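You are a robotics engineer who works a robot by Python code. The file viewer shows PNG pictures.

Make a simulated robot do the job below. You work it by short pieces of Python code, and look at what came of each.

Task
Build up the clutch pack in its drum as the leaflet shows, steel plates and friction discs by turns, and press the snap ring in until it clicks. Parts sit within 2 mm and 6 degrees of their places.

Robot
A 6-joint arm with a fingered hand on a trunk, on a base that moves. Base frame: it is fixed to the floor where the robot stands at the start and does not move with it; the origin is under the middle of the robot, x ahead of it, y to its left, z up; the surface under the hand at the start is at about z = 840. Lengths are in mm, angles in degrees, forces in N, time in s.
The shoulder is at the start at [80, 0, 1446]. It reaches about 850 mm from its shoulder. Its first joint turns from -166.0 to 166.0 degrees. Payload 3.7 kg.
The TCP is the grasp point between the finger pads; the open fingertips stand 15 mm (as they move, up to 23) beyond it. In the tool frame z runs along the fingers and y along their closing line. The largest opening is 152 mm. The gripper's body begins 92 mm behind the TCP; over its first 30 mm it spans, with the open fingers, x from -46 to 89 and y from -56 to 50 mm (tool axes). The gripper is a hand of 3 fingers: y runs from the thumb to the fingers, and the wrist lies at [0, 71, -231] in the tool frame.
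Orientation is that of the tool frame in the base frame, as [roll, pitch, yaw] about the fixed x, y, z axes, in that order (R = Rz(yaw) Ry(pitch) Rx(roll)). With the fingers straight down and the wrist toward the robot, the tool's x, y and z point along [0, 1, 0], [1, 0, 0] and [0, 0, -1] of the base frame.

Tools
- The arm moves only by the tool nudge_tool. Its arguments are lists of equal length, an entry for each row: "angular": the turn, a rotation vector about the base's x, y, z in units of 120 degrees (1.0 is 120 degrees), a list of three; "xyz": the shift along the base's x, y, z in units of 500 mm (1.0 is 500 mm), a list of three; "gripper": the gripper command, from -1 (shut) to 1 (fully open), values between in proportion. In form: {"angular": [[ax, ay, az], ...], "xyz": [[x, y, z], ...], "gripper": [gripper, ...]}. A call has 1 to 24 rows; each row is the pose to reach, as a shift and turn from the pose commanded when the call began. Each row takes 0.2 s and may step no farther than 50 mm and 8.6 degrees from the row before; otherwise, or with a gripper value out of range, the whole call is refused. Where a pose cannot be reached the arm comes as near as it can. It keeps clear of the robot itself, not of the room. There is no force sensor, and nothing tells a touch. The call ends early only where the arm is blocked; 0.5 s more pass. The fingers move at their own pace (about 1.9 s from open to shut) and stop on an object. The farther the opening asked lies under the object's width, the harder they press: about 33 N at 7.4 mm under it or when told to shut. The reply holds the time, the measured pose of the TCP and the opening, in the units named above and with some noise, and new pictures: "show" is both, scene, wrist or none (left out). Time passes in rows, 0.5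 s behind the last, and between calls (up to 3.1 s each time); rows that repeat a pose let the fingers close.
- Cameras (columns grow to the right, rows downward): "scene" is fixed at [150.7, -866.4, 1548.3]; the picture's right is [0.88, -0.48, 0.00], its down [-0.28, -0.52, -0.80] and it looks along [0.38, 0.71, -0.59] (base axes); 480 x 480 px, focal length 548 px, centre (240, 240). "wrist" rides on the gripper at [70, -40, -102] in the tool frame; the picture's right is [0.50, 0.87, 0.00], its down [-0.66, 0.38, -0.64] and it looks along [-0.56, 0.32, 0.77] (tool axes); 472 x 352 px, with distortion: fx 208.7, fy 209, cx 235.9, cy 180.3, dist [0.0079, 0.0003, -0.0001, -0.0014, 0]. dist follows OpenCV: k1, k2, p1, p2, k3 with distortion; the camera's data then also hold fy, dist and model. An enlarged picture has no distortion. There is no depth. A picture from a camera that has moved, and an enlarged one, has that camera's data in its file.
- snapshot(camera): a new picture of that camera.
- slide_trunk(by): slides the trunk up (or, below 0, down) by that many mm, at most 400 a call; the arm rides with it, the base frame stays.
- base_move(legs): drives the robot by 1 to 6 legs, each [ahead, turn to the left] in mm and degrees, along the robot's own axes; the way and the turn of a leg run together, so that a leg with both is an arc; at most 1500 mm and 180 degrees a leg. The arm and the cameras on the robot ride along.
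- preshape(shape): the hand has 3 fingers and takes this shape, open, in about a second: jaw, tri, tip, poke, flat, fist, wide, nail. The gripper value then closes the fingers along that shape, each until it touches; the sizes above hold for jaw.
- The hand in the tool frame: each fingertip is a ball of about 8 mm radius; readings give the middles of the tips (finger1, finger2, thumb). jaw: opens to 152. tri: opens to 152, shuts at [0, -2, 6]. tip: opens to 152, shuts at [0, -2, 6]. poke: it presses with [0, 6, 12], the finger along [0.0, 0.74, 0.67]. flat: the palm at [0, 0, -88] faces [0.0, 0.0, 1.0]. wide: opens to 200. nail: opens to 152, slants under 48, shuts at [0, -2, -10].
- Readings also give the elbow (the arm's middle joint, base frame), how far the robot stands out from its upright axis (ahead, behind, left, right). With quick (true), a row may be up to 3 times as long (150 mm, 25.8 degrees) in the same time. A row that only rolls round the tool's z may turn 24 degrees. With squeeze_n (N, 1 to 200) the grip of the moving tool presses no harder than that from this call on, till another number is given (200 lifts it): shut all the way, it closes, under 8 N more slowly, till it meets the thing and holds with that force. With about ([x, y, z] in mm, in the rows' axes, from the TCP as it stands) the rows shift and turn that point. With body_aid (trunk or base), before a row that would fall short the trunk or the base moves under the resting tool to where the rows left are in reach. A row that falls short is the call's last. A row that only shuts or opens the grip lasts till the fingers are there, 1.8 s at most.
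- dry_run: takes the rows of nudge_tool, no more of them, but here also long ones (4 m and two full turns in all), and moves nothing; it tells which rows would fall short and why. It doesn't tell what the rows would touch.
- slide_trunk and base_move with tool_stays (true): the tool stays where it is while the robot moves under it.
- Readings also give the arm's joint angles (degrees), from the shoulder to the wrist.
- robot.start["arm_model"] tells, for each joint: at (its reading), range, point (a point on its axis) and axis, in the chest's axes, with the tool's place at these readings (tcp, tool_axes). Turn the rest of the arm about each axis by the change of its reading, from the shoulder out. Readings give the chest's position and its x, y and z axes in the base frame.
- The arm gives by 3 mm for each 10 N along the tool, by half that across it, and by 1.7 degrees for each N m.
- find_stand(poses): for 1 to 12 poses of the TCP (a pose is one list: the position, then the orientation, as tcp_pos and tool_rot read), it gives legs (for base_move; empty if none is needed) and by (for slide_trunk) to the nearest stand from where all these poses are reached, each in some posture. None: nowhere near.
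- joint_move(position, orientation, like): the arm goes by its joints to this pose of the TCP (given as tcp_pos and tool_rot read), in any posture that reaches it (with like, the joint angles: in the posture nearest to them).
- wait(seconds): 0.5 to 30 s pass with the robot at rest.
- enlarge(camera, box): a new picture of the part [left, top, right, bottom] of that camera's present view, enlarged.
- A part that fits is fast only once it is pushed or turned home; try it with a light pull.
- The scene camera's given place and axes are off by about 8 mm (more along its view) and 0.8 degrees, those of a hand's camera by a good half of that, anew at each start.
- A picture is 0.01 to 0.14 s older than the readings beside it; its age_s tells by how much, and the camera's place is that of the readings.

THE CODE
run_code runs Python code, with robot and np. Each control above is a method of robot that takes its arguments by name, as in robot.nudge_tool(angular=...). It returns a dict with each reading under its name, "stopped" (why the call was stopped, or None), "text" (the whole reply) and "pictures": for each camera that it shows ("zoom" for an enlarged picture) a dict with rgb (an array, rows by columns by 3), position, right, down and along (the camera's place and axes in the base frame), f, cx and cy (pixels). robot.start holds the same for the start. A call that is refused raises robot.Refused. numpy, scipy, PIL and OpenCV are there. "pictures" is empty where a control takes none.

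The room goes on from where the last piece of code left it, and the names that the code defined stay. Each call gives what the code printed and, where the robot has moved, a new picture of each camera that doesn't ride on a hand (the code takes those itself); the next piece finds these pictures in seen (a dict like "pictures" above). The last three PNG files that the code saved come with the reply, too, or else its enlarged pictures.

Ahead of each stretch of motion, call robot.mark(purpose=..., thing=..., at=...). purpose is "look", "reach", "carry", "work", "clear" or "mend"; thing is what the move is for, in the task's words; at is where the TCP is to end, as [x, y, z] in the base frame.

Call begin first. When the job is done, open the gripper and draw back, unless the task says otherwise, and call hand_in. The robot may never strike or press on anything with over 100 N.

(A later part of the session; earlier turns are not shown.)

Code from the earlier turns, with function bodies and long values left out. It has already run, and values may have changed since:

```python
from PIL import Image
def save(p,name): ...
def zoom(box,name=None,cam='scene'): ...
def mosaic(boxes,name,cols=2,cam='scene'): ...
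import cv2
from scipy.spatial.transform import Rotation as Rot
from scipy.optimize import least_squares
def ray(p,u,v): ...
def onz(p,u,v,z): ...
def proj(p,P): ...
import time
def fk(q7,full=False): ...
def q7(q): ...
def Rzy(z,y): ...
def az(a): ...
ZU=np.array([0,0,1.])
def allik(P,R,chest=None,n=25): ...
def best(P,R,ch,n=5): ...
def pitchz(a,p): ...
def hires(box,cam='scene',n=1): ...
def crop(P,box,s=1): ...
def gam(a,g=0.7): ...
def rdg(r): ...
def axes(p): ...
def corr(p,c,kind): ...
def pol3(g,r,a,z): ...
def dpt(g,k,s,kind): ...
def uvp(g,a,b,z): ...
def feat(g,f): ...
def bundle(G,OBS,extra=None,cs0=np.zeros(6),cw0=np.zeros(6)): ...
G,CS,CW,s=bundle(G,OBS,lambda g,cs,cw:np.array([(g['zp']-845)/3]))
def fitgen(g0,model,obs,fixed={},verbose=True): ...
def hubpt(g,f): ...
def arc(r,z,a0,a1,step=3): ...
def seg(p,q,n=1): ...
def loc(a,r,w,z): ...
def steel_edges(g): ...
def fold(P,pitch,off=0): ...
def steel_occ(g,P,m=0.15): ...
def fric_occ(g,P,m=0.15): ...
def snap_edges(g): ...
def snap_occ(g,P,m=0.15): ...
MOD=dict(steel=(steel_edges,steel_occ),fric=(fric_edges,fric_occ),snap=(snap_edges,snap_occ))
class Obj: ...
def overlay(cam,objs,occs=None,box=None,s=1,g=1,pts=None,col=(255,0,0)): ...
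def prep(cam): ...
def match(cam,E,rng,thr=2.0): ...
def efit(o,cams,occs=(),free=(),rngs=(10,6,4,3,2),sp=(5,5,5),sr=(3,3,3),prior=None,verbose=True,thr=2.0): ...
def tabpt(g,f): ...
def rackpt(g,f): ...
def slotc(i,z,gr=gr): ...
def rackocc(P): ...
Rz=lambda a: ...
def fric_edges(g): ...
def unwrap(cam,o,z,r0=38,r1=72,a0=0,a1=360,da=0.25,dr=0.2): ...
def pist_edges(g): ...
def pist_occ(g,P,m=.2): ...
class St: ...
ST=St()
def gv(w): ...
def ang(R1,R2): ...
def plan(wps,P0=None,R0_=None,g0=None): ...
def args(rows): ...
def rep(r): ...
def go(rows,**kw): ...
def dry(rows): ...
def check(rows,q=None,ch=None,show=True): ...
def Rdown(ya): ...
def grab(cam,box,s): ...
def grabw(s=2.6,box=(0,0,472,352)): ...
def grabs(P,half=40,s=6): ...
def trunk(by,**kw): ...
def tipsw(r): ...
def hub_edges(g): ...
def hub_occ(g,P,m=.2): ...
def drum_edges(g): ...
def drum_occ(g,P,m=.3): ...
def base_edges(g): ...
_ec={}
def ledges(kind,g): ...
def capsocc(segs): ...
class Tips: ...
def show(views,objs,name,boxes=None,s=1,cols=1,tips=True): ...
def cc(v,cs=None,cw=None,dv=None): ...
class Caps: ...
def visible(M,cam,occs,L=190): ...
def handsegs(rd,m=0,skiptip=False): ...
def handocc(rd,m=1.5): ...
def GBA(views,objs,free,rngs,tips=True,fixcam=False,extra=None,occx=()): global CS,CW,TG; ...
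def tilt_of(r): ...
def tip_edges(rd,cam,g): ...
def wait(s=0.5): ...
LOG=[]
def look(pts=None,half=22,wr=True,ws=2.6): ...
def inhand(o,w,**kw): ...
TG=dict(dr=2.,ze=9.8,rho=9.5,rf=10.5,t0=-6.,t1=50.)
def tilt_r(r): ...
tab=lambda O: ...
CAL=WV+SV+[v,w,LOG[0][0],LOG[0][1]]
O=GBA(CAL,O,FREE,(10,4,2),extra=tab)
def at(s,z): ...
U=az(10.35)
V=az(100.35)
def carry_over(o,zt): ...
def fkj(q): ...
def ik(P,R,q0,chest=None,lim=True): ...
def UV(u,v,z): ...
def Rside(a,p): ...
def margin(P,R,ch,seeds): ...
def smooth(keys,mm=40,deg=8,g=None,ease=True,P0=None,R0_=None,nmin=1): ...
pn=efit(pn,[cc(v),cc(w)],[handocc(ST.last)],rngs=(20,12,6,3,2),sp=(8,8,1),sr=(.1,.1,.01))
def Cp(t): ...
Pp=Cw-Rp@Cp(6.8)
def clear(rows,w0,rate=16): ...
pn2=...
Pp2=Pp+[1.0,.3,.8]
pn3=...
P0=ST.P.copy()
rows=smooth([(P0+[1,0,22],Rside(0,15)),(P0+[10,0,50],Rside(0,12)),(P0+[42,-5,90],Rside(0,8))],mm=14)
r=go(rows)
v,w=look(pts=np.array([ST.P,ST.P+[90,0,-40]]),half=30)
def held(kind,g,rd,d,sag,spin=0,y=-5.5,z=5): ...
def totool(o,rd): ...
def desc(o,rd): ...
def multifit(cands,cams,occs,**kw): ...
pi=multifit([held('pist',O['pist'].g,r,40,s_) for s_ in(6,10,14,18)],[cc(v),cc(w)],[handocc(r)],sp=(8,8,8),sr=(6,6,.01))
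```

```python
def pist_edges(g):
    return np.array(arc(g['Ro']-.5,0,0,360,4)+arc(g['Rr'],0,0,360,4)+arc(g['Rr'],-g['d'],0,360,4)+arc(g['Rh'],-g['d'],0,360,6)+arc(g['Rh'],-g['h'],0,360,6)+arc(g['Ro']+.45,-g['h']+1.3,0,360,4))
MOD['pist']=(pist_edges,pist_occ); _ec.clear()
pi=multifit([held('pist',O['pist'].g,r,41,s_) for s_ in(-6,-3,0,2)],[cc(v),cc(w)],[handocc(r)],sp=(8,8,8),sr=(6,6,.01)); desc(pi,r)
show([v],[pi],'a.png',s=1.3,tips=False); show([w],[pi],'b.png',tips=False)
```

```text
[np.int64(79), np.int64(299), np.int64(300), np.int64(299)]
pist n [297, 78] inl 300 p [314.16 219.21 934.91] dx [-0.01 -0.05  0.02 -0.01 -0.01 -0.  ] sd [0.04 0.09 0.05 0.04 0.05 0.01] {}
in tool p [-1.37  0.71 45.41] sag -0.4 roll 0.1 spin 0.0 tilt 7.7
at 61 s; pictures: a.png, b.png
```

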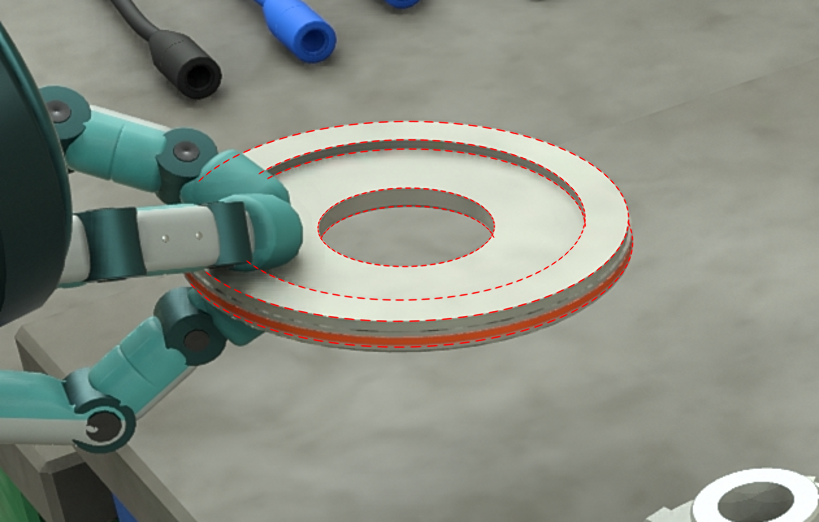

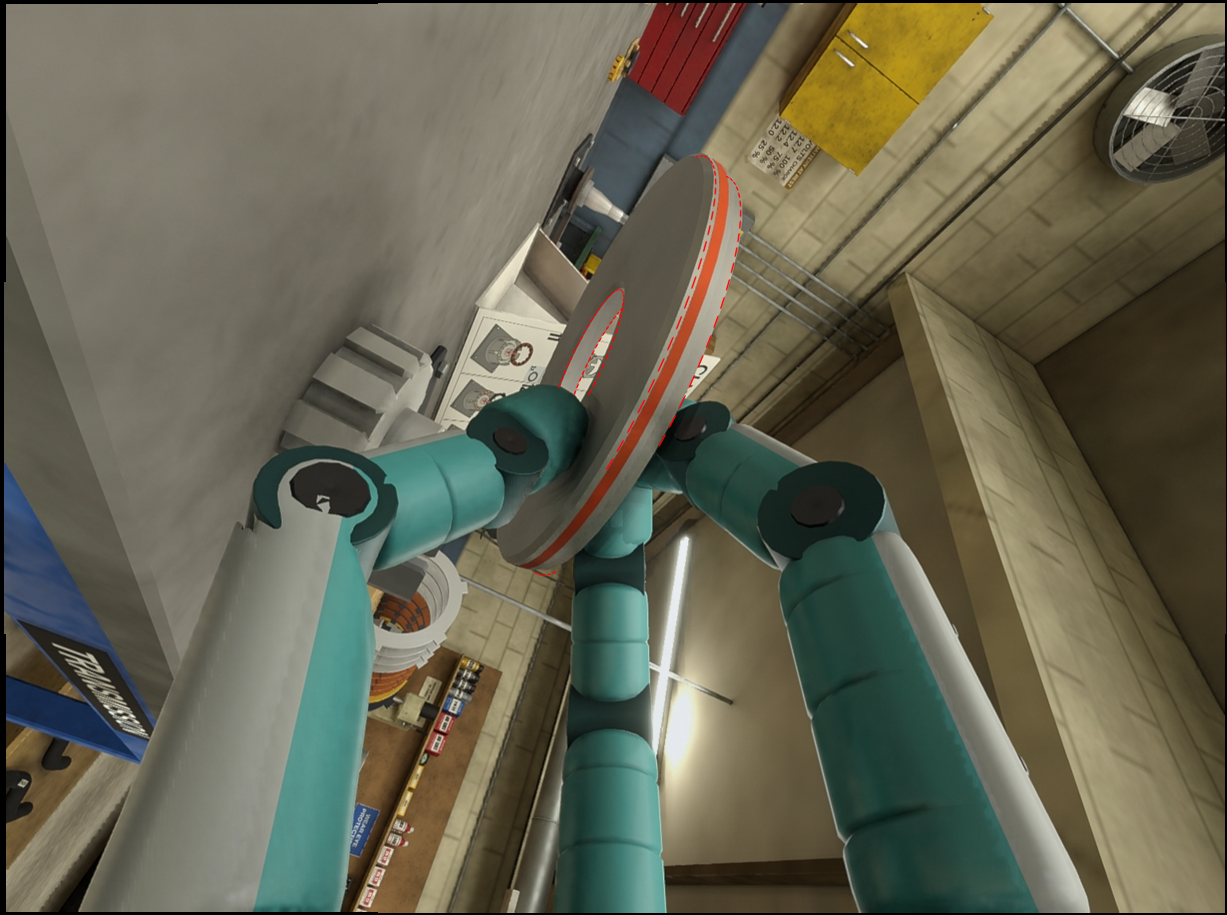

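```python
def ontool(cam,uv,rd,x):
    P,R=rdg(rd); o,d=ray(cam,*uv); o=R.T@(o-P); d=R.T@d; return o+d*(x-o[0])/d[0]
for x in(9,10,11):
    print(x,'scene',ontool(cc(v),np.array([197,340])/1.3,r,-x),ontool(cc(v),np.array([105,425])/1.3,r,-x),'wrist',ontool(cc(w),(510,440),r,x),ontool(cc(w),(330,488),r,x))
# side view of the thumb from the hand camera, drawn in the tool's y-z plane
P,R=rdg(r); yy,zz_=np.meshgrid(np.arange(30,-80,-.15),np.arange(-100,40,.15),indexing='ij'); Pt=np.stack([0*yy,yy,zz_],-1)@R.T+P
ims=[]
for c in(cc(v),cc(w)):
    uv=proj(c,Pt.reshape(-1,3)).reshape(*yy.shape,2).astype(np.float32)-.5; im=cv2.remap(c['rgb'],uv[...,0],uv[...,1],cv2.INTER_LINEAR)
    for y in range(-70,30,10): im[int((30-y)/.15),::3]=(255,255,0)
    for z in range(-90,40,10): im[::3,int((z+100)/.15)]=(255,255,0) if z else (255,0,0)
    ims.append(im)
Image.fromarray(np.hstack(ims)).save('a.png')
```

```text
9 scene [ -9.   -25.82 -14.96] [ -9.   -48.9  -41.14] wrist [  9.   -26.33 -13.84] [  9.   -49.53 -39.67]
10 scene [-10.   -25.26 -15.13] [-10.   -48.32 -41.29] wrist [ 10.   -26.54 -15.1 ] [ 10.   -49.39 -40.53]
11 scene [-11.   -24.7  -15.31] [-11.   -47.74 -41.44] wrist [ 11.   -26.76 -16.37] [ 11.   -49.25 -41.4 ]
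at 61 s; pictures: a.png
```

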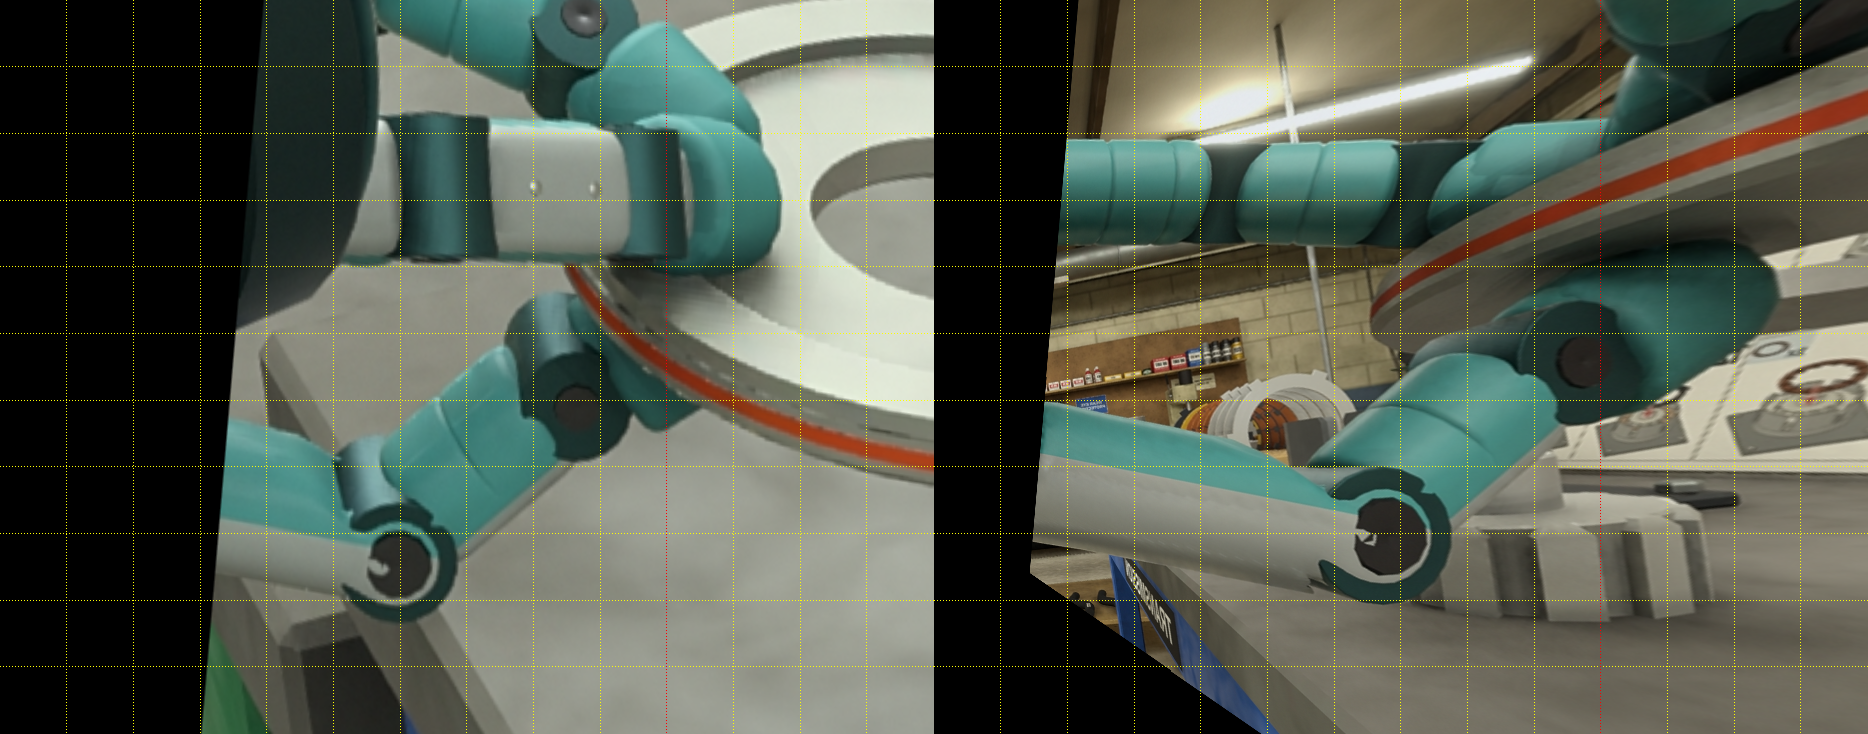

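```python
pT,RT=totool(pi,r); pT=pT+[.5,0,.3]
dp=O['drum'].p.copy(); AZ=10.35
Rins=Rside(AZ,38); Pins=dp+9*U+[0,0,-2.5]-Rins@pT; print(Pins)
rows=smooth([(np.array([330,125,985]),Rside(2,14)),(np.array([420,-30,1000]),Rside(8,28)),(Pins+[0,0,42],Rins)],mm=36); o=check(rows); print(robot.dry_run(**args(rows))['text'])
def lowest(P,R,p=pT,Rt=RT):
    a=np.radians(np.arange(0,360,5)); X=np.concatenate([np.stack([r_*np.cos(a),r_*np.sin(a),np.full_like(a,-9)],1) for r_ in(24,33,43,52,62)])@Rt.T+p
    X=X@R.T+P; rr=np.linalg.norm(X[:,:2]-dp[:2],axis=1); h=X[:,2]-dp[2]
    return round(np.hypot(np.maximum(np.maximum(63-rr,rr-70),0),np.maximum(h,0)).min(),1),round(np.hypot(np.maximum(rr-10,0),np.maximum(h-9,0)).min(),1),round((P+R@[0,-49,-40])[2]-10)
print([lowest(P,R) for P,R,g in rows])
```

```text
[460.51 -69.55 941.44]
rows 12 max err 0.0 min [-115.  -46.   96.  -38. -103.  -37.] max [ 30. -11. 137.  12. -66. 112.] end [  29.  -16.  129.    8. -103.  -37.] max step 54.4
would fall short: row 8, 9, 10, 11, 12 (row 8: the arm would meet the robot's body; short by 36.0 mm and 3.0 degrees; another posture of the arm reaches the last pose; with body_aid the robot looks for a place from which the rows are in reach)
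fingertips at the last pose, as now bent (base frame): [[465.0, -63.0, 983.0], [466.0, -73.0, 984.0], [455.0, -70.0, 970.0]]
[(np.float64(188.8), np.float64(248.5), 895), (np.float64(161.5), np.float64(220.2), 911), (np.float64(134.5), np.float64(191.7), 925), (np.float64(107.3), np.float64(162.2), 935), (np.float64(80.1), np.float64(132.0), 942), (np.float64(56.4), np.float64(102.4), 949), (np.float64(40.5), np.float64(73.7), 954), (np.float64(32.8), np.float64(47.5), 959), (np.float64(28.8), np.float64(29.3), 963), (np.float64(23.7), np.float64(23.3), 967), (np.float64(10.4), np.float64(17.1), 963), (np.float64(6.6), np.float64(15.3), 959)]
at 61 s; pictures: scene
```

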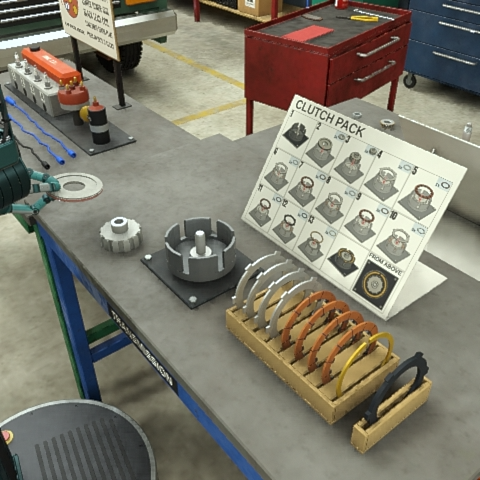

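```python
rows=smooth([(np.array([365,180,985]),Rside(-6,14)),(np.array([452,85,1003]),Rside(-8,24)),(np.array([472,-20,1008]),Rside(2,32)),(Pins+[0,0,42],Rins)],mm=32); o=check(rows); print(robot.dry_run(**args(rows))['text'])
print(o[:,:6].round()); print([tuple(map(float,lowest(P,R))) for P,R,g in rows])
```

```text
rows 14 max err 0.0 min [-112.  -25.   95.  -38. -103.  -37.] max [ 29.  -9. 135.   8. -88. 110.] end [  29.  -16.  129.    8. -103.  -37.] max step 18.0
would fall short: row 9, 10, 11, 12, 13, 14 (row 9: the arm would meet the robot's body; short by 13.0 mm and 1.0 degrees; another posture of the arm reaches the last pose; with body_aid the robot looks for a place from which the rows are in reach)
fingertips at the last pose, as now bent (base frame): [[465.0, -63.0, 983.0], [466.0, -73.0, 984.0], [455.0, -70.0, 970.0]]
[[-112.   -9.   95.  -38. -101.  110.]
 [-105.  -12.  102.  -38. -101.  104.]
 [ -98.  -14.  108.  -38. -100.   97.]
 [ -90.  -16.  113.  -37.  -99.   90.]
 [ -80.  -19.  118.  -34.  -96.   82.]
 [ -70.  -20.  122.  -31.  -93.   73.]
 [ -59.  -22.  125.  -26.  -91.   63.]
 [ -47.  -23.  128.  -22.  -89.   52.]
 [ -32.  -24.  132.  -15.  -88.   36.]
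 [ -16.  -25.  134.   -7.  -88.   18.]
 [  -1.  -24.  135.   -0.  -92.    1.]
 [  14.  -20.  134.    5.  -98.  -16.]
 [  25.  -17.  131.    7. -102.  -31.]
 [  29.  -16.  129.    8. -103.  -37.]]
[(193.0, 252.7, 895.0), (173.1, 232.0, 910.0), (152.7, 210.4, 925.0), (131.7, 187.6, 936.0), (110.4, 164.5, 945.0), (89.8, 140.9, 952.0), (71.1, 117.4, 958.0), (55.7, 93.2, 963.0), (45.9, 71.5, 968.0), (39.6, 56.1, 972.0), (34.0, 49.8, 976.0), (25.8, 47.0, 977.0), (5.7, 27.3, 967.0), (6.6, 15.3, 959.0)]
at 61 s; pictures: scene
```

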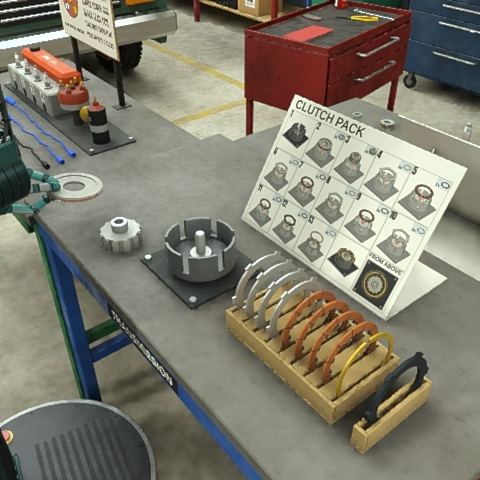

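```python
rows=smooth([(np.array([385,190,985]),Rside(-6,16)),(np.array([478,95,1003]),Rside(-10,28)),(np.array([492,-15,1010]),Rside(0,35)),(Pins+[4,2,58],Rins),(Pins+[0,0,42],Rins)],mm=32); o=check(rows); print(robot.dry_run(**args(rows))['text'])
print(o[:,:6].round()); print([tuple(map(float,lowest(P,R))) for P,R,g in rows])
```

```text
rows 16 max err 0.0 min [-112.  -18.   94.  -38. -107.  -37.] max [ 29.  -9. 133.   8. -94. 110.] end [  29.  -16.  129.    8. -103.  -37.] max step 15.0
every row is in reach
fingertips at the last pose, as now bent (base frame): [[465.0, -63.0, 983.0], [466.0, -73.0, 984.0], [455.0, -70.0, 970.0]]
[[-112.   -9.   94.  -38. -101.  110.]
 [-105.  -11.  101.  -38. -100.  103.]
 [ -97.  -13.  106.  -37.  -99.   96.]
 [ -89.  -14.  111.  -36.  -97.   89.]
 [ -80.  -15.  115.  -33.  -96.   81.]
 [ -70.  -15.  118.  -30.  -95.   73.]
 [ -60.  -16.  121.  -26.  -94.   64.]
 [ -51.  -16.  124.  -22.  -94.   55.]
 [ -41.  -16.  126.  -17.  -96.   47.]
 [ -30.  -17.  129.  -13.  -96.   35.]
 [ -18.  -18.  132.   -7.  -97.   21.]
 [  -6.  -17.  133.   -3.  -99.    8.]
 [   6.  -16.  133.    2. -103.   -6.]
 [  18.  -15.  133.    5. -105.  -21.]
 [  28.  -15.  131.    8. -107.  -36.]
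 [  29.  -16.  129.    8. -103.  -37.]]
[(195.0, 254.8, 893.0), (178.9, 238.1, 907.0), (162.1, 220.4, 920.0), (145.1, 202.3, 932.0), (128.3, 184.0, 941.0), (110.4, 164.7, 949.0), (92.4, 144.3, 955.0), (75.3, 123.5, 961.0), (59.5, 101.3, 967.0), (48.6, 80.8, 972.0), (42.2, 65.6, 977.0), (37.4, 58.2, 980.0), (32.5, 58.0, 983.0), (22.2, 48.8, 982.0), (11.6, 28.5, 974.0), (6.6, 15.3, 959.0)]
at 61 s; pictures: scene
```

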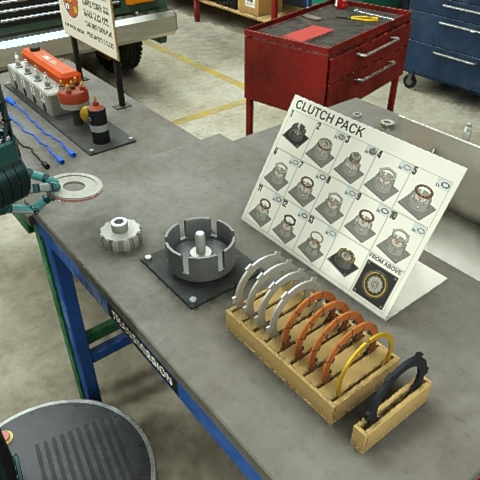

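```python
rows=smooth([(np.array([385,190,985]),Rside(-6,16)),(np.array([478,95,1003]),Rside(-10,28)),(np.array([492,-15,1012]),Rside(0,35)),(Pins+[4,2,64],Rins),(Pins+[0,0,50],Rins)],mm=32)
robot.mark(purpose='carry',thing='piston',at=Pins.tolist())
r=go(rows)
v,w=look(pts=np.array([ST.P,dp,dp+[0,0,-50]]),half=48)
def fromtool(o,pT,RT,rd): P,R=rdg(rd); q=o.copy(); q.p=P+R@pT; q.R=R@RT; return q
for x in(v,w): prep(x)
pi2=efit(fromtool(pi,pT,RT,r),[cc(v),cc(w)],[handocc(r),O['drum']],rngs=(14,8,4,2),sp=(8,8,8),sr=(6,6,.01)); desc(pi2,r)
d2=efit(O['drum'],[cc(v),cc(w)],[handocc(r),pi2],rngs=(6,3,2),sp=(3,3,3),sr=(.1,.1,1))
print('piston - drum (u,v,z)',(pi2.p-d2.p)@np.stack([U,V,ZU],1))
show([v],[pi2,d2],'a.png',s=1.3,tips=False); show([w],[pi2,d2],'b.png',tips=False)
```

```text
t 64.2 stopped None tcp [460.5 -69.5 990.1] err [-0.01  0.05 -1.34] rot err [ 0.04 -0.2   0.45] w 9.1 tips [[4.8, 2.8, 4.9], [-4.7, 3.0, 2.9], [-0.4, -13.4, 4.8]] q [29.3, -15.9, 0.0, 130.5, 8.1, -104.9, -37.3] chest [75.4, 0.5, 1449.3]
tcp by camera data [460.17 -68.96 990.99]
pist n [200, 85] inl 215 p [494.12 -63.31 963.6 ] dx [-2.46  0.65 -0.68  0.33  0.19  0.  ] sd [0.11 0.09 0.03 0.05 0.04 0.01] {}
in tool p [-0.22  0.01 43.25] sag -0.2 roll -0.3 spin 0.0 tilt 37.6
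drum n [234, 107] inl 273 p [487.65 -65.56 916.45] dx [-0.07 -0.06  0.09 -0.02 -0.03 -0.02] sd [0.07 0.04 0.07 0.04 0.04 0.04] {}
piston - drum (u,v,z) [ 6.77  1.05 47.15]
at 64 s; pictures: scene, a.png, b.png
```

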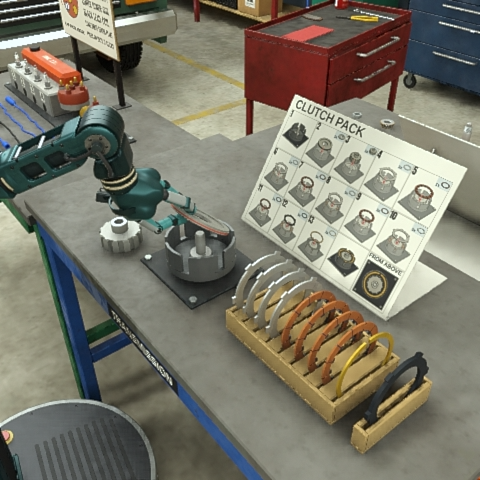

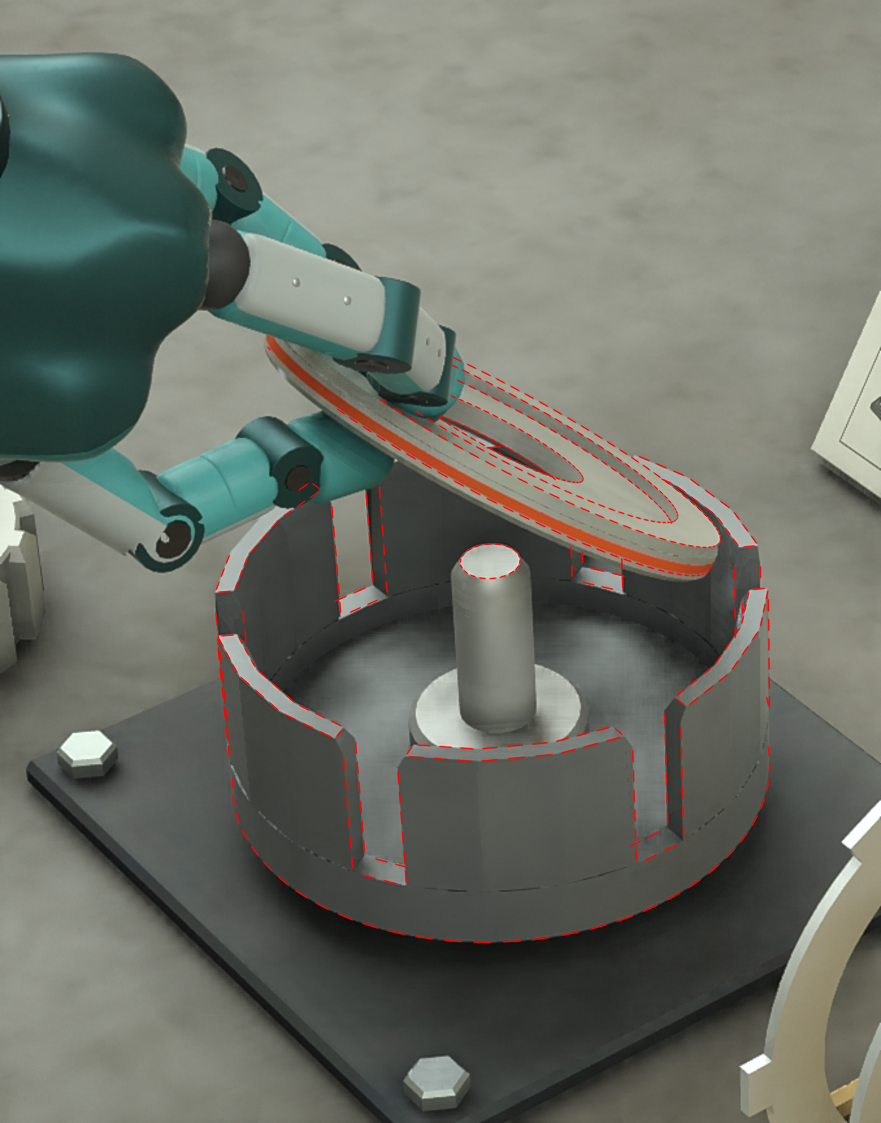

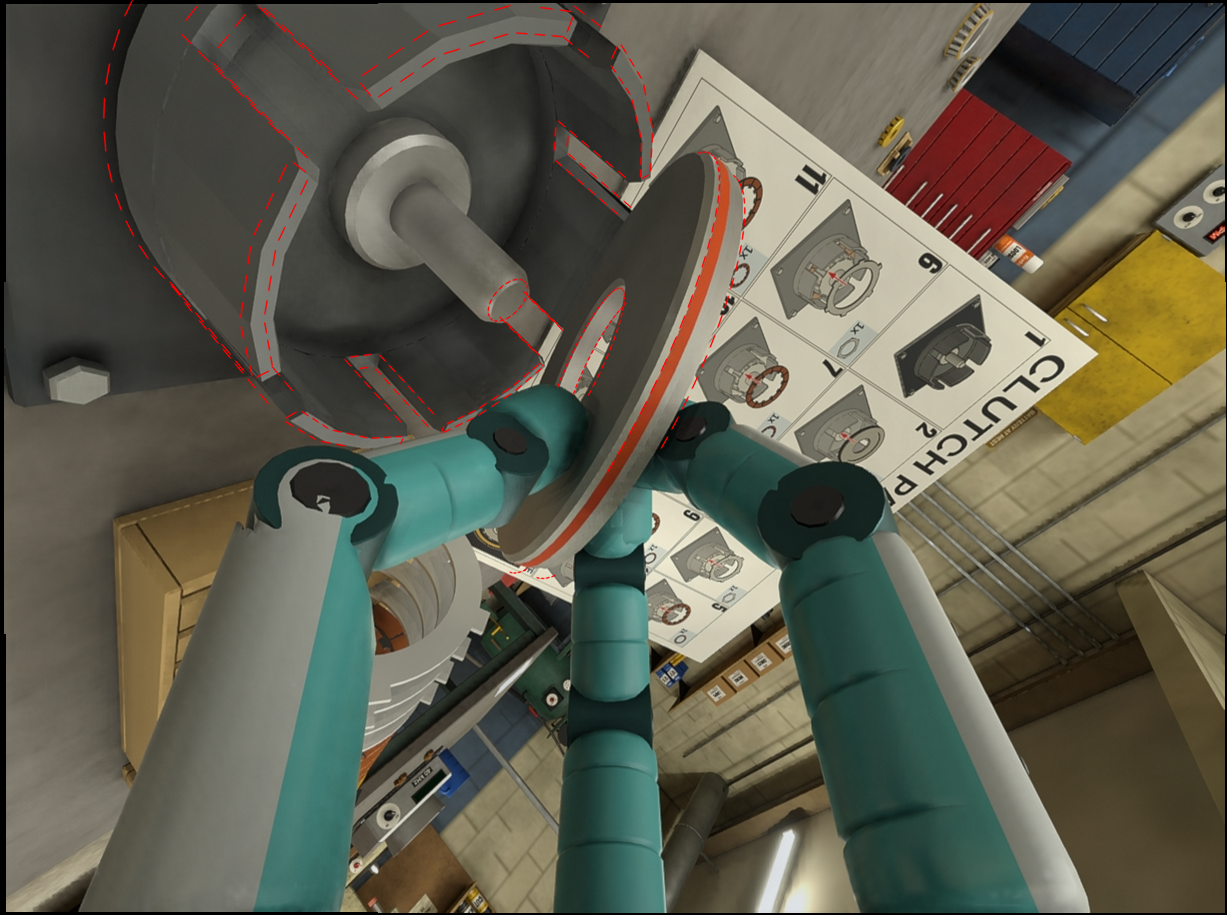

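```python
def tip_edges(rd,cam,g):
    P,R=rdg(rd); E=[]
    for t in np.array(rd['fingertips']):
        r=np.hypot(t[0],t[1]); e=np.array([t[0],t[1],0])/r; ti=np.radians(np.interp(r,[9,36,56,68.5,77.5,83.5],[50,g.get('t1',38),29,17,3,g.get('t0',-6)]))
        z=R@(np.array([0,0,1.])*np.cos(ti)-e*np.sin(ti)); out=R@(e*np.cos(ti)+np.array([0,0,1.])*np.sin(ti))
        c=R@t+P+out*g['dr']+z*(g['ze']-g['rho'])
        v=c-cam['position']; v/=np.linalg.norm(v); a=np.cross(v,z); a/=np.linalg.norm(a); b=np.cross(a,v); b*=np.sign(b@z)
        th=np.radians(np.linspace(0,180,13))[:,None]; n=a*np.cos(th)+b*np.sin(th)-v*g['rf']/np.linalg.norm(c-cam['position']); n/=np.linalg.norm(n,axis=1,keepdims=True)
        nr=n-z*(n@z)[:,None]; pts=list(c+g['rho']*n+(g['rf']-g['rho'])*nr/np.linalg.norm(nr,axis=1,keepdims=True))
        pts=[pts[0]-z*k for k in(9,6,3)]+pts+[pts[-1]-z*k for k in(3,6,9)]
        E+=list(zip(pts[:-1],pts[1:]))
    return np.array(E)
import inspect
def rd2(rd,dv):
    P,R=rdg(rd); return dict(rd,tcp_pos=P+dv[:3],tool_rot=(Rot.from_rotvec(np.radians(dv[3:]))*Rot.from_matrix(R)).as_euler('xyz',degrees=True))
def GBA(views,objs,free,rngs,fixcam=False,extra=None,occx=(),sdv=(.6,.08),quiet=False,wt=1/1.5):
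    """views of one instant share one correction dv of the hand's pose"""
    global CS,CW,TG
    names=[]; x0=[]; mu=[]; sg=[]; keys=sorted({v['rd']['clock'] for v in views}); ki=[keys.index(v['rd']['clock']) for v in views]
    def add(n,v,m,s_): names.append(n); x0.append(v); mu.append(m); sg.append(s_)
    if not fixcam:
        for i in range(6): add(('cs',i),CS[i],0,[5,5,8,.5,.5,.5][i])
        for i in range(6): add(('cw',i),CW[i],0,[4,4,4,.4,.4,.4][i])
        for k in TG: add(('tg',k),TG[k],TG[k],1)
    for j in range(len(keys)):
        for i in range(6): add(('dv',j,i),views[ki.index(j)].get('dv',np.zeros(6))[i],0,sdv[i//3])
    for n,fr in free.items():
        for k in fr:
            pose=k in('x','y','z','yaw','rx','ry'); add(('o',n,k),0 if pose else objs[n].g[k],0 if pose else objs[n].g[k],10 if pose else 1)
    x=np.array(x0,float); mu=np.array(mu); sg=np.array(sg); base={n:o.copy() for n,o in objs.items()}
    def unpack(x):
        d=dict(zip(names,x)); O={}
        for n,o in base.items():
            if n not in free: O[n]=o; continue
            q=o.copy(); q.p=o.p+[d.get(('o',n,k),0) for k in 'xyz']; q.R=cv2.Rodrigues(np.radians([d.get(('o',n,k),0.) for k in('rx','ry','yaw')]))[0]@o.R
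            for k in q.g: q.g[k]=d.get(('o',n,k),q.g[k])
            O[n]=q
        dvs=[np.array([d[('dv',j,i)] for i in range(6)]) for j in ki]
        return (CS,CW,TG,dvs,O) if fixcam else (x[:6],x[6:12],{k:d[('tg',k)] for k in TG},dvs,O)
    cch={}
    def cam(j,cs,cw,dv):
        k=(j,tuple(cs)) if views[j]['cam']=='scene' else (j,tuple(cw),tuple(dv))
        if k not in cch: cch[k]=cc(views[j],cs,cw,dv)
        return cch[k]
    for v in views: prep(v)
    for rng in rngs:
        cs,cw,tg,dvs,O=unpack(x); ms=[]; cch.clear()
        for j,v in enumerate(views):
            c=cam(j,cs,cw,dvs[j]); sol=[O[n] for n in v['see']+v.get('occ',[])]; occ=sol+[handocc(rd2(v['rd'],dvs[j]))]+list(occx)
            for n in v['see']:
                E=O[n].edges(); i=np.where(visible(E.mean(1),c,occ))[0]
                if len(i)<3: continue
                px,nn,w=match(c,E[i],rng); k=w>0; ms.append((j,n,i[k],px[k],nn[k],w[k]))
            if v.get('tips',False):
                E=tip_edges(rd2(v['rd'],dvs[j]),c,tg); i=np.where(visible(E.mean(1),c,sol))[0]
                if v['cam']=='wrist': i=i[(i%18>=3)&(i%18<15)&(i//18==1)]
                if len(i)>2: px,nn,w=match(c,E[i],rng); k=w>0; ms.append((j,None,i[k],px[k],nn[k],w[k]*(0.3 if v['cam']=='scene' else .2)))
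        nd=sum(len(m[2]) for m in ms); tc={}
        def f(x):
            cs,cw,tg,dvs,O=unpack(x); C=[cam(j,cs,cw,dvs[j]) for j in range(len(views))]; M={n:ledges(o.kind,o.g).mean(1) for n,o in O.items()}; out=[]
            for j,n,i,px,nn,w in ms:
                if n is None:
                    key=(j,tuple(tg.values()),tuple(dvs[j]),tuple(C[j]['position']))
                    if key not in tc: tc[key]=tip_edges(rd2(views[j]['rd'],dvs[j]),C[j],tg).mean(1)
                    P=tc[key][i]
                else: P=M[n][i]@O[n].R.T+O[n].p
                out.append(((proj(C[j],P)-px)*nn).sum(1)*w*wt)
            out.append((x-mu)/sg)
            if extra: out.append(extra(O))
            return np.concatenate(out)
        def rho(z):
            r=np.stack([np.log1p(z),1/(1+z),0*z]); r[0,nd:]=z[nd:]; r[1,nd:]=1; return r
        s=least_squares(f,x,loss=rho,f_scale=max(.5,rng/4),max_nfev=8,x_scale='jac'); x=s.x
    cs,cw,tg,dvs,O=unpack(x); sd=np.sqrt(np.diag(np.linalg.pinv(s.jac.T@s.jac)))
    for v,d in zip(views,dvs): v['dv']=d
    if not fixcam:
        CS,CW,TG=cs,cw,tg; print('CS',CS,'+-',sd[:6]); print('CW',CW,'+-',sd[6:12]); print('TG',{k:round(float(v),2) for k,v in TG.items()})
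    o=0; st=[(j,n,len(i),round(float(np.median(abs(s.fun[(o:=o+len(i))-len(i):o])))/wt,2)) for j,n,i,*_ in ms if len(i)]
    if not quiet:
        print(st)
        for n in free: print(n,O[n].p,'yaw %.2f'%np.degrees(np.arctan2(O[n].R[1,0],O[n].R[0,0])),'sd',np.array([sd[names.index(('o',n,k))] for k in 'xyz' if k in free[n]]))
        print('dv',{keys[k]:dvs[ki.index(k)].round(2).tolist() for k in range(len(keys))})
    return O
print([(i,v_['rd']['clock']) for i,(v_,w_) in enumerate(LOG)])
for x in CAL: x.setdefault('tips',True)
TG['t1']=38.
O['pistE']=pn2.copy(); O['pistE'].R=np.eye(3); O['pistE'].p[2]=849; O['pistH']=pi2.copy()
byc={v_['rd']['clock']:(v_,w_) for v_,w_ in LOG}
def use(t,sees,tips=(False,False),occ=()):
    for x,s_,tp in zip(byc[t],sees,tips): x['see']=list(s_); x['tips']=tp; x['occ']=list(occ)
    return list(byc[t])
CAL2=CAL+use(41.8,[['hub'],['hub']],(True,False))+use(54.9,[['pistE'],['pistE']],(True,True))+use(64.2,[['pistH','drum'],['pistH','drum']])
tab=lambda O: np.array([(O[n].p[2]-849.0)/0.05 for n in('pist','pist2','pist3','pistE')]+[(O['hub'].p[2]-840.1)/0.05])
FREE=dict(pist='xyz',pist2='xyz',pist3='xyz',pistE='xyz',hub=['x','y','z','yaw'],drum=['x','y','z','yaw'],pistH=['x','y','z','rx','ry'])
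t0=time.time(); O=GBA(CAL2,O,FREE,(14,6,3,2),extra=tab,occx=[lambda P:(P@U>279)&(P[...,2]<839.5)&(P[...,2]>800)]); print(time.time()-t0)
```

```text
[(0, 20.8), (1, 22.6), (2, 23.7), (3, 25.0), (4, 27.0), (5, 36.2), (6, 38.0), (7, 40.2), (8, 41.8), (9, 51.0), (10, 54.9), (11, 58.3), (12, 60.6), (13, 64.2)]
CS [ 8.71  4.51 -9.57  0.22 -0.75 -0.38] +- [1.23 0.56 0.51 0.02 0.05 0.04]
CW [ 0.63 -6.72  2.49 -0.7  -0.    0.2 ] +- [0.26 0.23 0.2  0.05 0.06 0.05]
TG {'dr': 2.48, 'ze': 9.39, 'rho': 9.56, 'rf': 10.71, 't0': -6.25, 't1': 38.03}
[(0, 'pist', 57, 0.34), (0, 'hub', 59, 0.17), (0, 'drum', 163, 0.12), (0, None, 12, 0.12), (1, 'pist', 386, 0.23), (1, 'hub', 225, 0.22), (1, 'drum', 11, 0.21), (1, None, 12, 0.1), (2, 'pist', 376, 0.16), (2, 'hub', 55, 0.23), (2, None, 12, 0.11), (3, 'pist', 193, 0.17), (3, 'hub', 237, 0.09), (3, 'drum', 268, 0.14), (3, None, 54, 0.21), (4, None, 54, 0.22), (5, 'pist', 335, 0.16), (5, None, 54, 0.16), (6, 'pist3', 287, 0.18), (6, None, 45, 0.23), (7, 'pist3', 345, 0.16), (7, None, 12, 0.19), (8, 'pist2', 279, 0.21), (9, 'pist2', 372, 0.18), (10, 'hub', 190, 0.09), (10, None, 38, 0.34), (11, 'hub', 219, 0.18), (12, 'pistE', 339, 0.21), (12, None, 34, 0.29), (13, 'pistE', 85, 0.67), (13, None, 12, 0.22), (14, 'pistH', 208, 0.27), (14, 'drum', 238, 0.17), (15, 'pistH', 87, 0.29), (15, 'drum', 205, 0.25)]
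pist [650.91 255.68 849.04] yaw 0.00 sd [0.27 0.27 0.05]
pist2 [670.75 265.41 848.99] yaw 0.00 sd [0.28 0.3  0.05]
pist3 [676.14 317.49 849.  ] yaw 0.00 sd [0.31 0.31 0.05]
pistE [271.87 225.35 849.01] yaw 0.00 sd [0.27 0.41 0.05]
hub [372.91  99.85 840.07] yaw -137.15 sd [0.25 0.3  0.05]
drum [489.4  -66.24 916.21] yaw 40.66 sd [0.33 0.27 0.13]
pistH [496.62 -62.69 962.32] yaw 10.63 sd [0.35 0.29 0.17]
dv {0.0: [1.09, -0.49, -0.08, 0.01, -0.02, 0.01], 3.9: [0.37, 0.53, -0.41, 0.0, 0.03, -0.01], 6.1: [0.74, 0.26, -0.03, -0.01, 0.03, 0.01], 20.8: [-0.22, -0.08, 0.41, 0.04, -0.03, 0.0], 27.0: [-0.48, -0.22, -0.4, -0.01, -0.01, 0.01], 41.8: [-0.79, -0.75, -0.42, 0.01, -0.0, 0.0], 54.9: [-0.09, 0.56, -0.51, 0.02, 0.01, 0.01], 64.2: [-0.71, 0.34, 0.28, 0.03, -0.02, -0.03]}
26.395840406417847
at 64 s; pictures: none, as the robot has not moved
```

```python
dp=O['drum'].p.copy(); AZ=10.66; U=az(AZ); V=az(AZ+90); UVZ=np.stack([U,V,ZU],1)
rdc=rd2(r,v['dv']); desc(O['pistH'],rdc); rel=(O['pistH'].p-dp)@UVZ; print(rel, 'true tcp - cmd',rdc['tcp_pos']-ST.P)
show([v],[O['pistH'],O['drum']],'a.png',s=1.3,tips=False); show([w],[O['pistH'],O['drum']],'b.png',tips=False)
Pt=ST.P+UVZ@(np.array([8.5,0,-2.5])-rel); print(Pt)
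r=go(plan([(Pt+[0,0,40],None,None,6),(Pt+[0,0,12],None,None,10),(Pt,None,None,5)]))
v,w=look(pts=np.array([ST.P,dp,dp+[0,0,-50]]),half=48); save(v,'c.png')
```

```text
in tool p [-0.54  0.72 46.74] sag -0.2 roll -0.0 spin -0.1 tilt 37.6
[ 7.74  2.15 46.1 ] true tcp - cmd [-0.71  0.39 -1.07]
[461.65 -71.52 942.84]
t 66.1 stopped None tcp [460.1 -71.3 942.6] err [-1.55  0.22 -0.24] rot err [-0.2  -0.04  0.25] w 9.1 tips [[4.8, 2.8, 4.9], [-4.7, 3.0, 2.9], [-0.4, -13.4, 4.8]] q [29.6, -17.3, 0.0, 120.9, 7.7, -94.2, -38.9] chest [75.3, 0.3, 1449.3]
tcp by camera data [460.11 -72.   942.37]
at 66 s; pictures: scene, a.png, b.png, c.png
```

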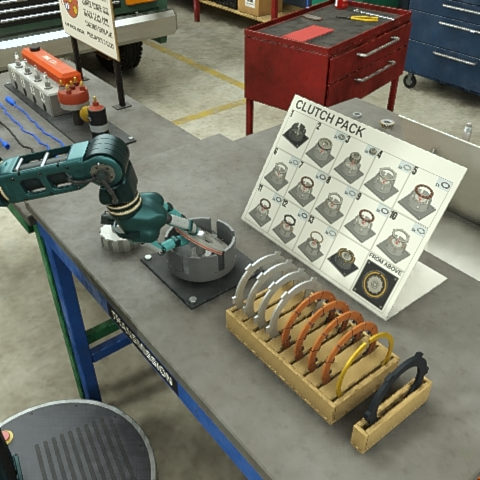

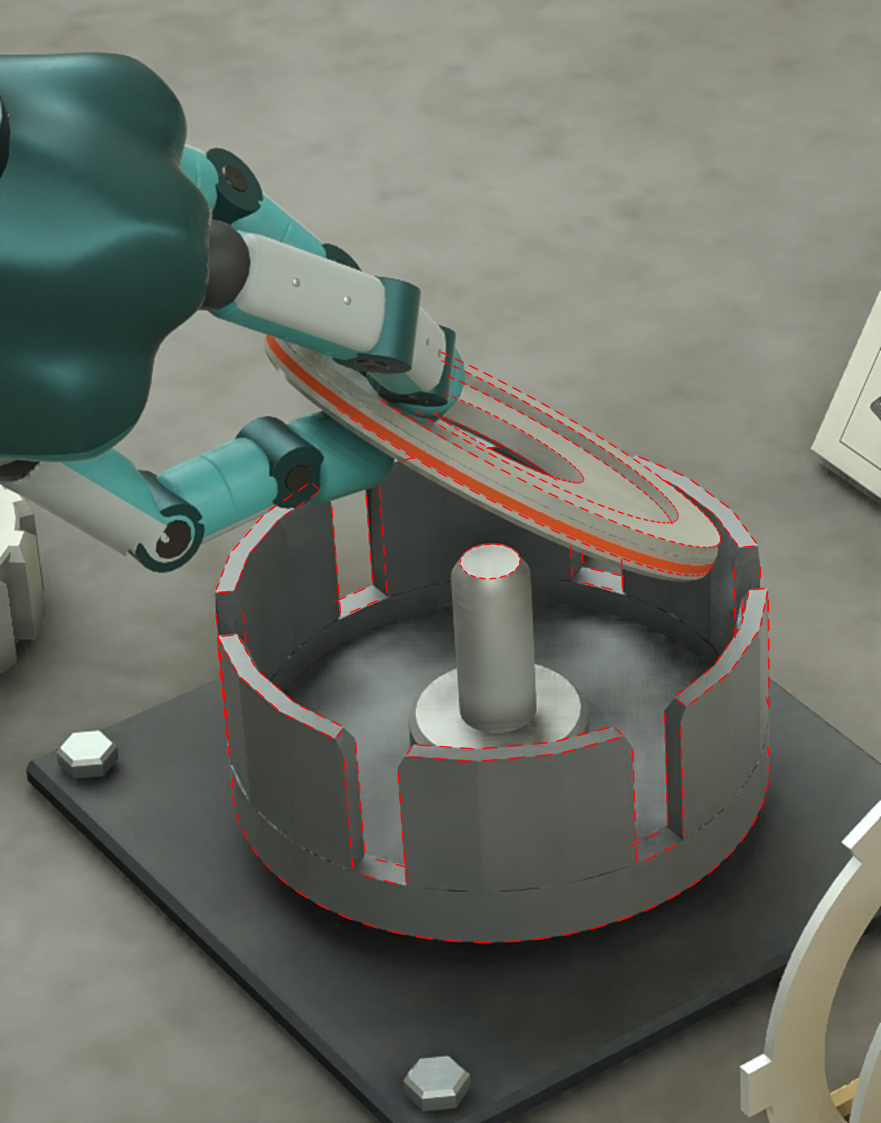

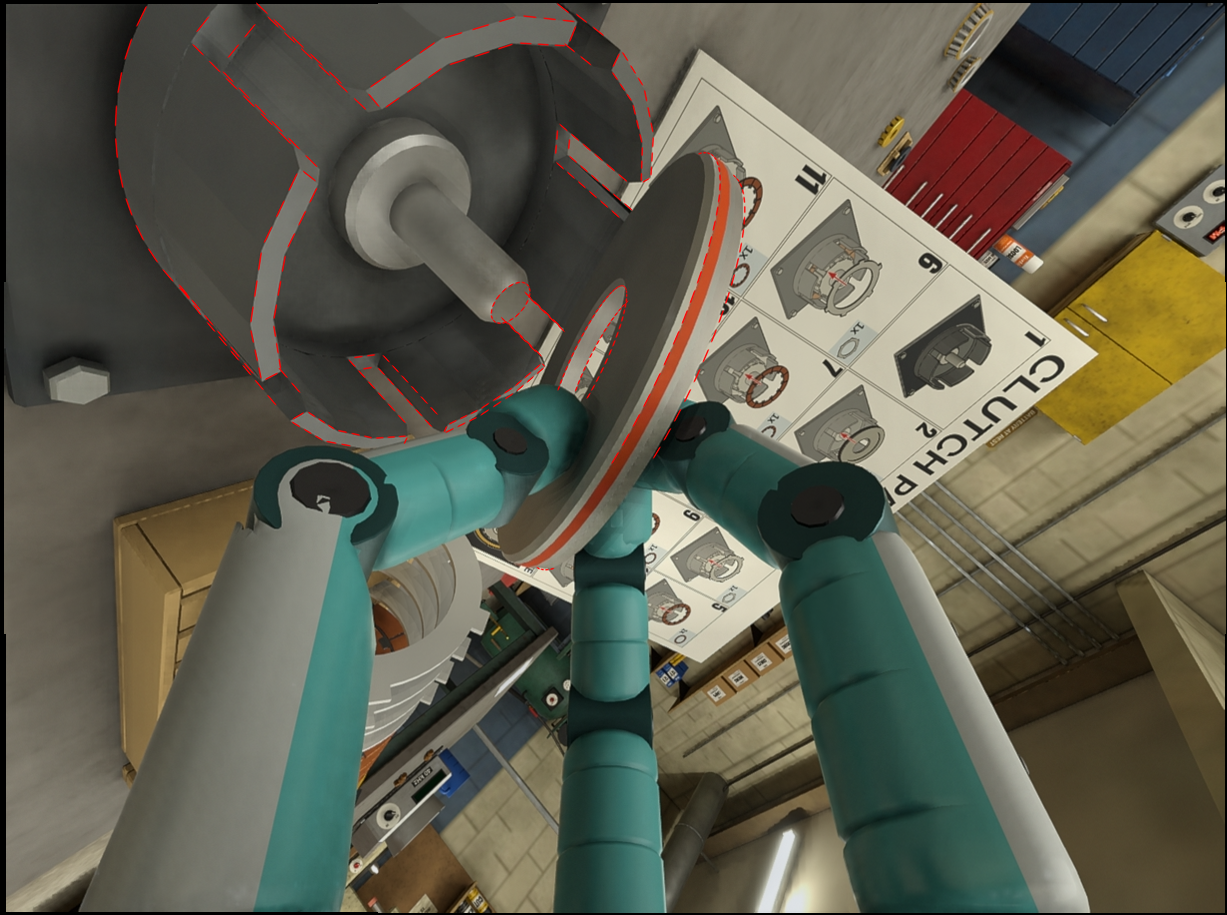

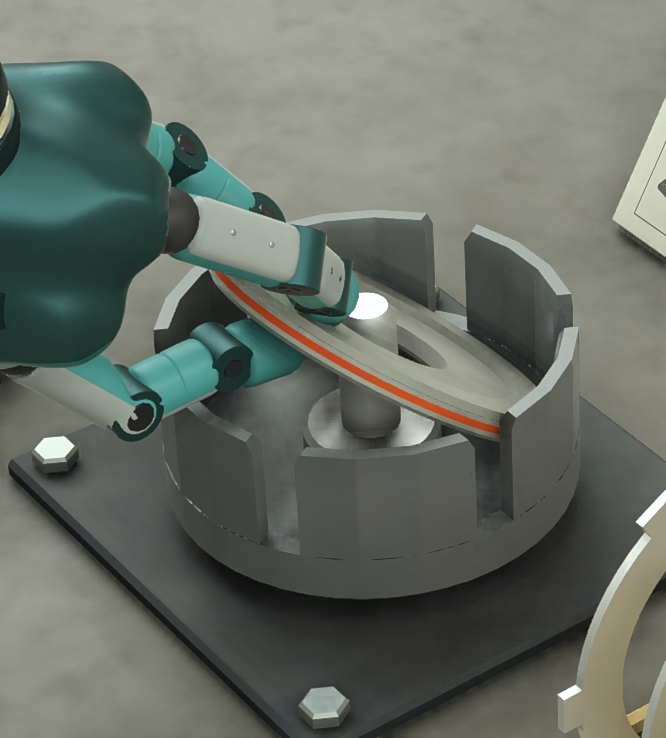

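```python
P0=ST.P.copy(); robot.mark(purpose='clear',thing='piston',at=(P0-55*U+[0,0,14]).tolist())
g_=gv(27)
rows=[(P0+[0,0,3]+U*1,ST.R,g_),(P0+[0,0,6]+U*2,ST.R,g_),(P0+[0,0,8]-U*3,ST.R,g_)]+plan([(P0+[0,0,8.5]-U*40,None,g_,8),(P0+[0,0,14]-U*55,None,g_,16)],P0=P0+[0,0,8]-U*3)
check(rows); print(robot.dry_run(**args(rows))['text'])
```

```text
rows 9 max err 0.0 min [ 29. -23. 121.   8. -97. -51.] max [ 42. -17. 128.  10. -95. -38.] end [ 42. -23. 128.  10. -97. -51.] max step 4.1
every row is in reach
fingertips at the last pose, as now bent (base frame): [[412.0, -76.0, 956.0], [413.0, -86.0, 957.0], [402.0, -82.0, 943.0]]
at 66 s; pictures: scene
```

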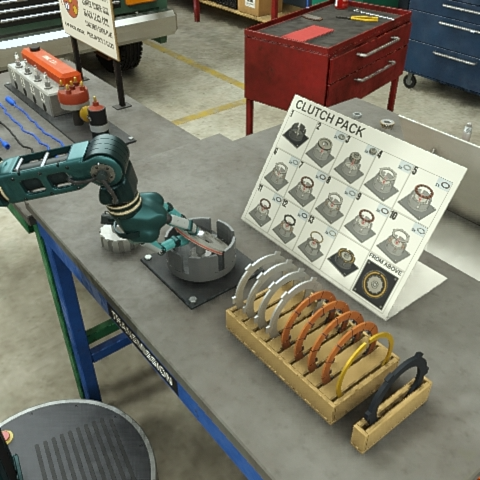

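```python
r=go(rows)
v,w=look(pts=np.array([dp,dp+[0,0,-50]]),half=45); Image.fromarray(gam(v['rgb'],.8)).resize((int(v['rgb'].shape[1]*1.6),int(v['rgb'].shape[0]*1.6)),Image.BICUBIC).save('a.png'); save(w,'b.png')
```

```text
t 68.4 stopped None tcp [407.7 -80.6 955.7] err [ 0.1   1.1  -1.14] rot err [-0.06 -0.21  0.25] w 29.1 tips [[18.8, 11.5, 5.9], [-19.2, 10.9, 6.3], [0.4, -22.4, 6.2]] q [42.6, -23.7, 0.0, 128.1, 9.7, -96.8, -51.4] chest [74.7, 0.6, 1449.3]
tcp by camera data [405.2  -81.32 955.71]
at 68 s; pictures: scene, a.png, b.png
```

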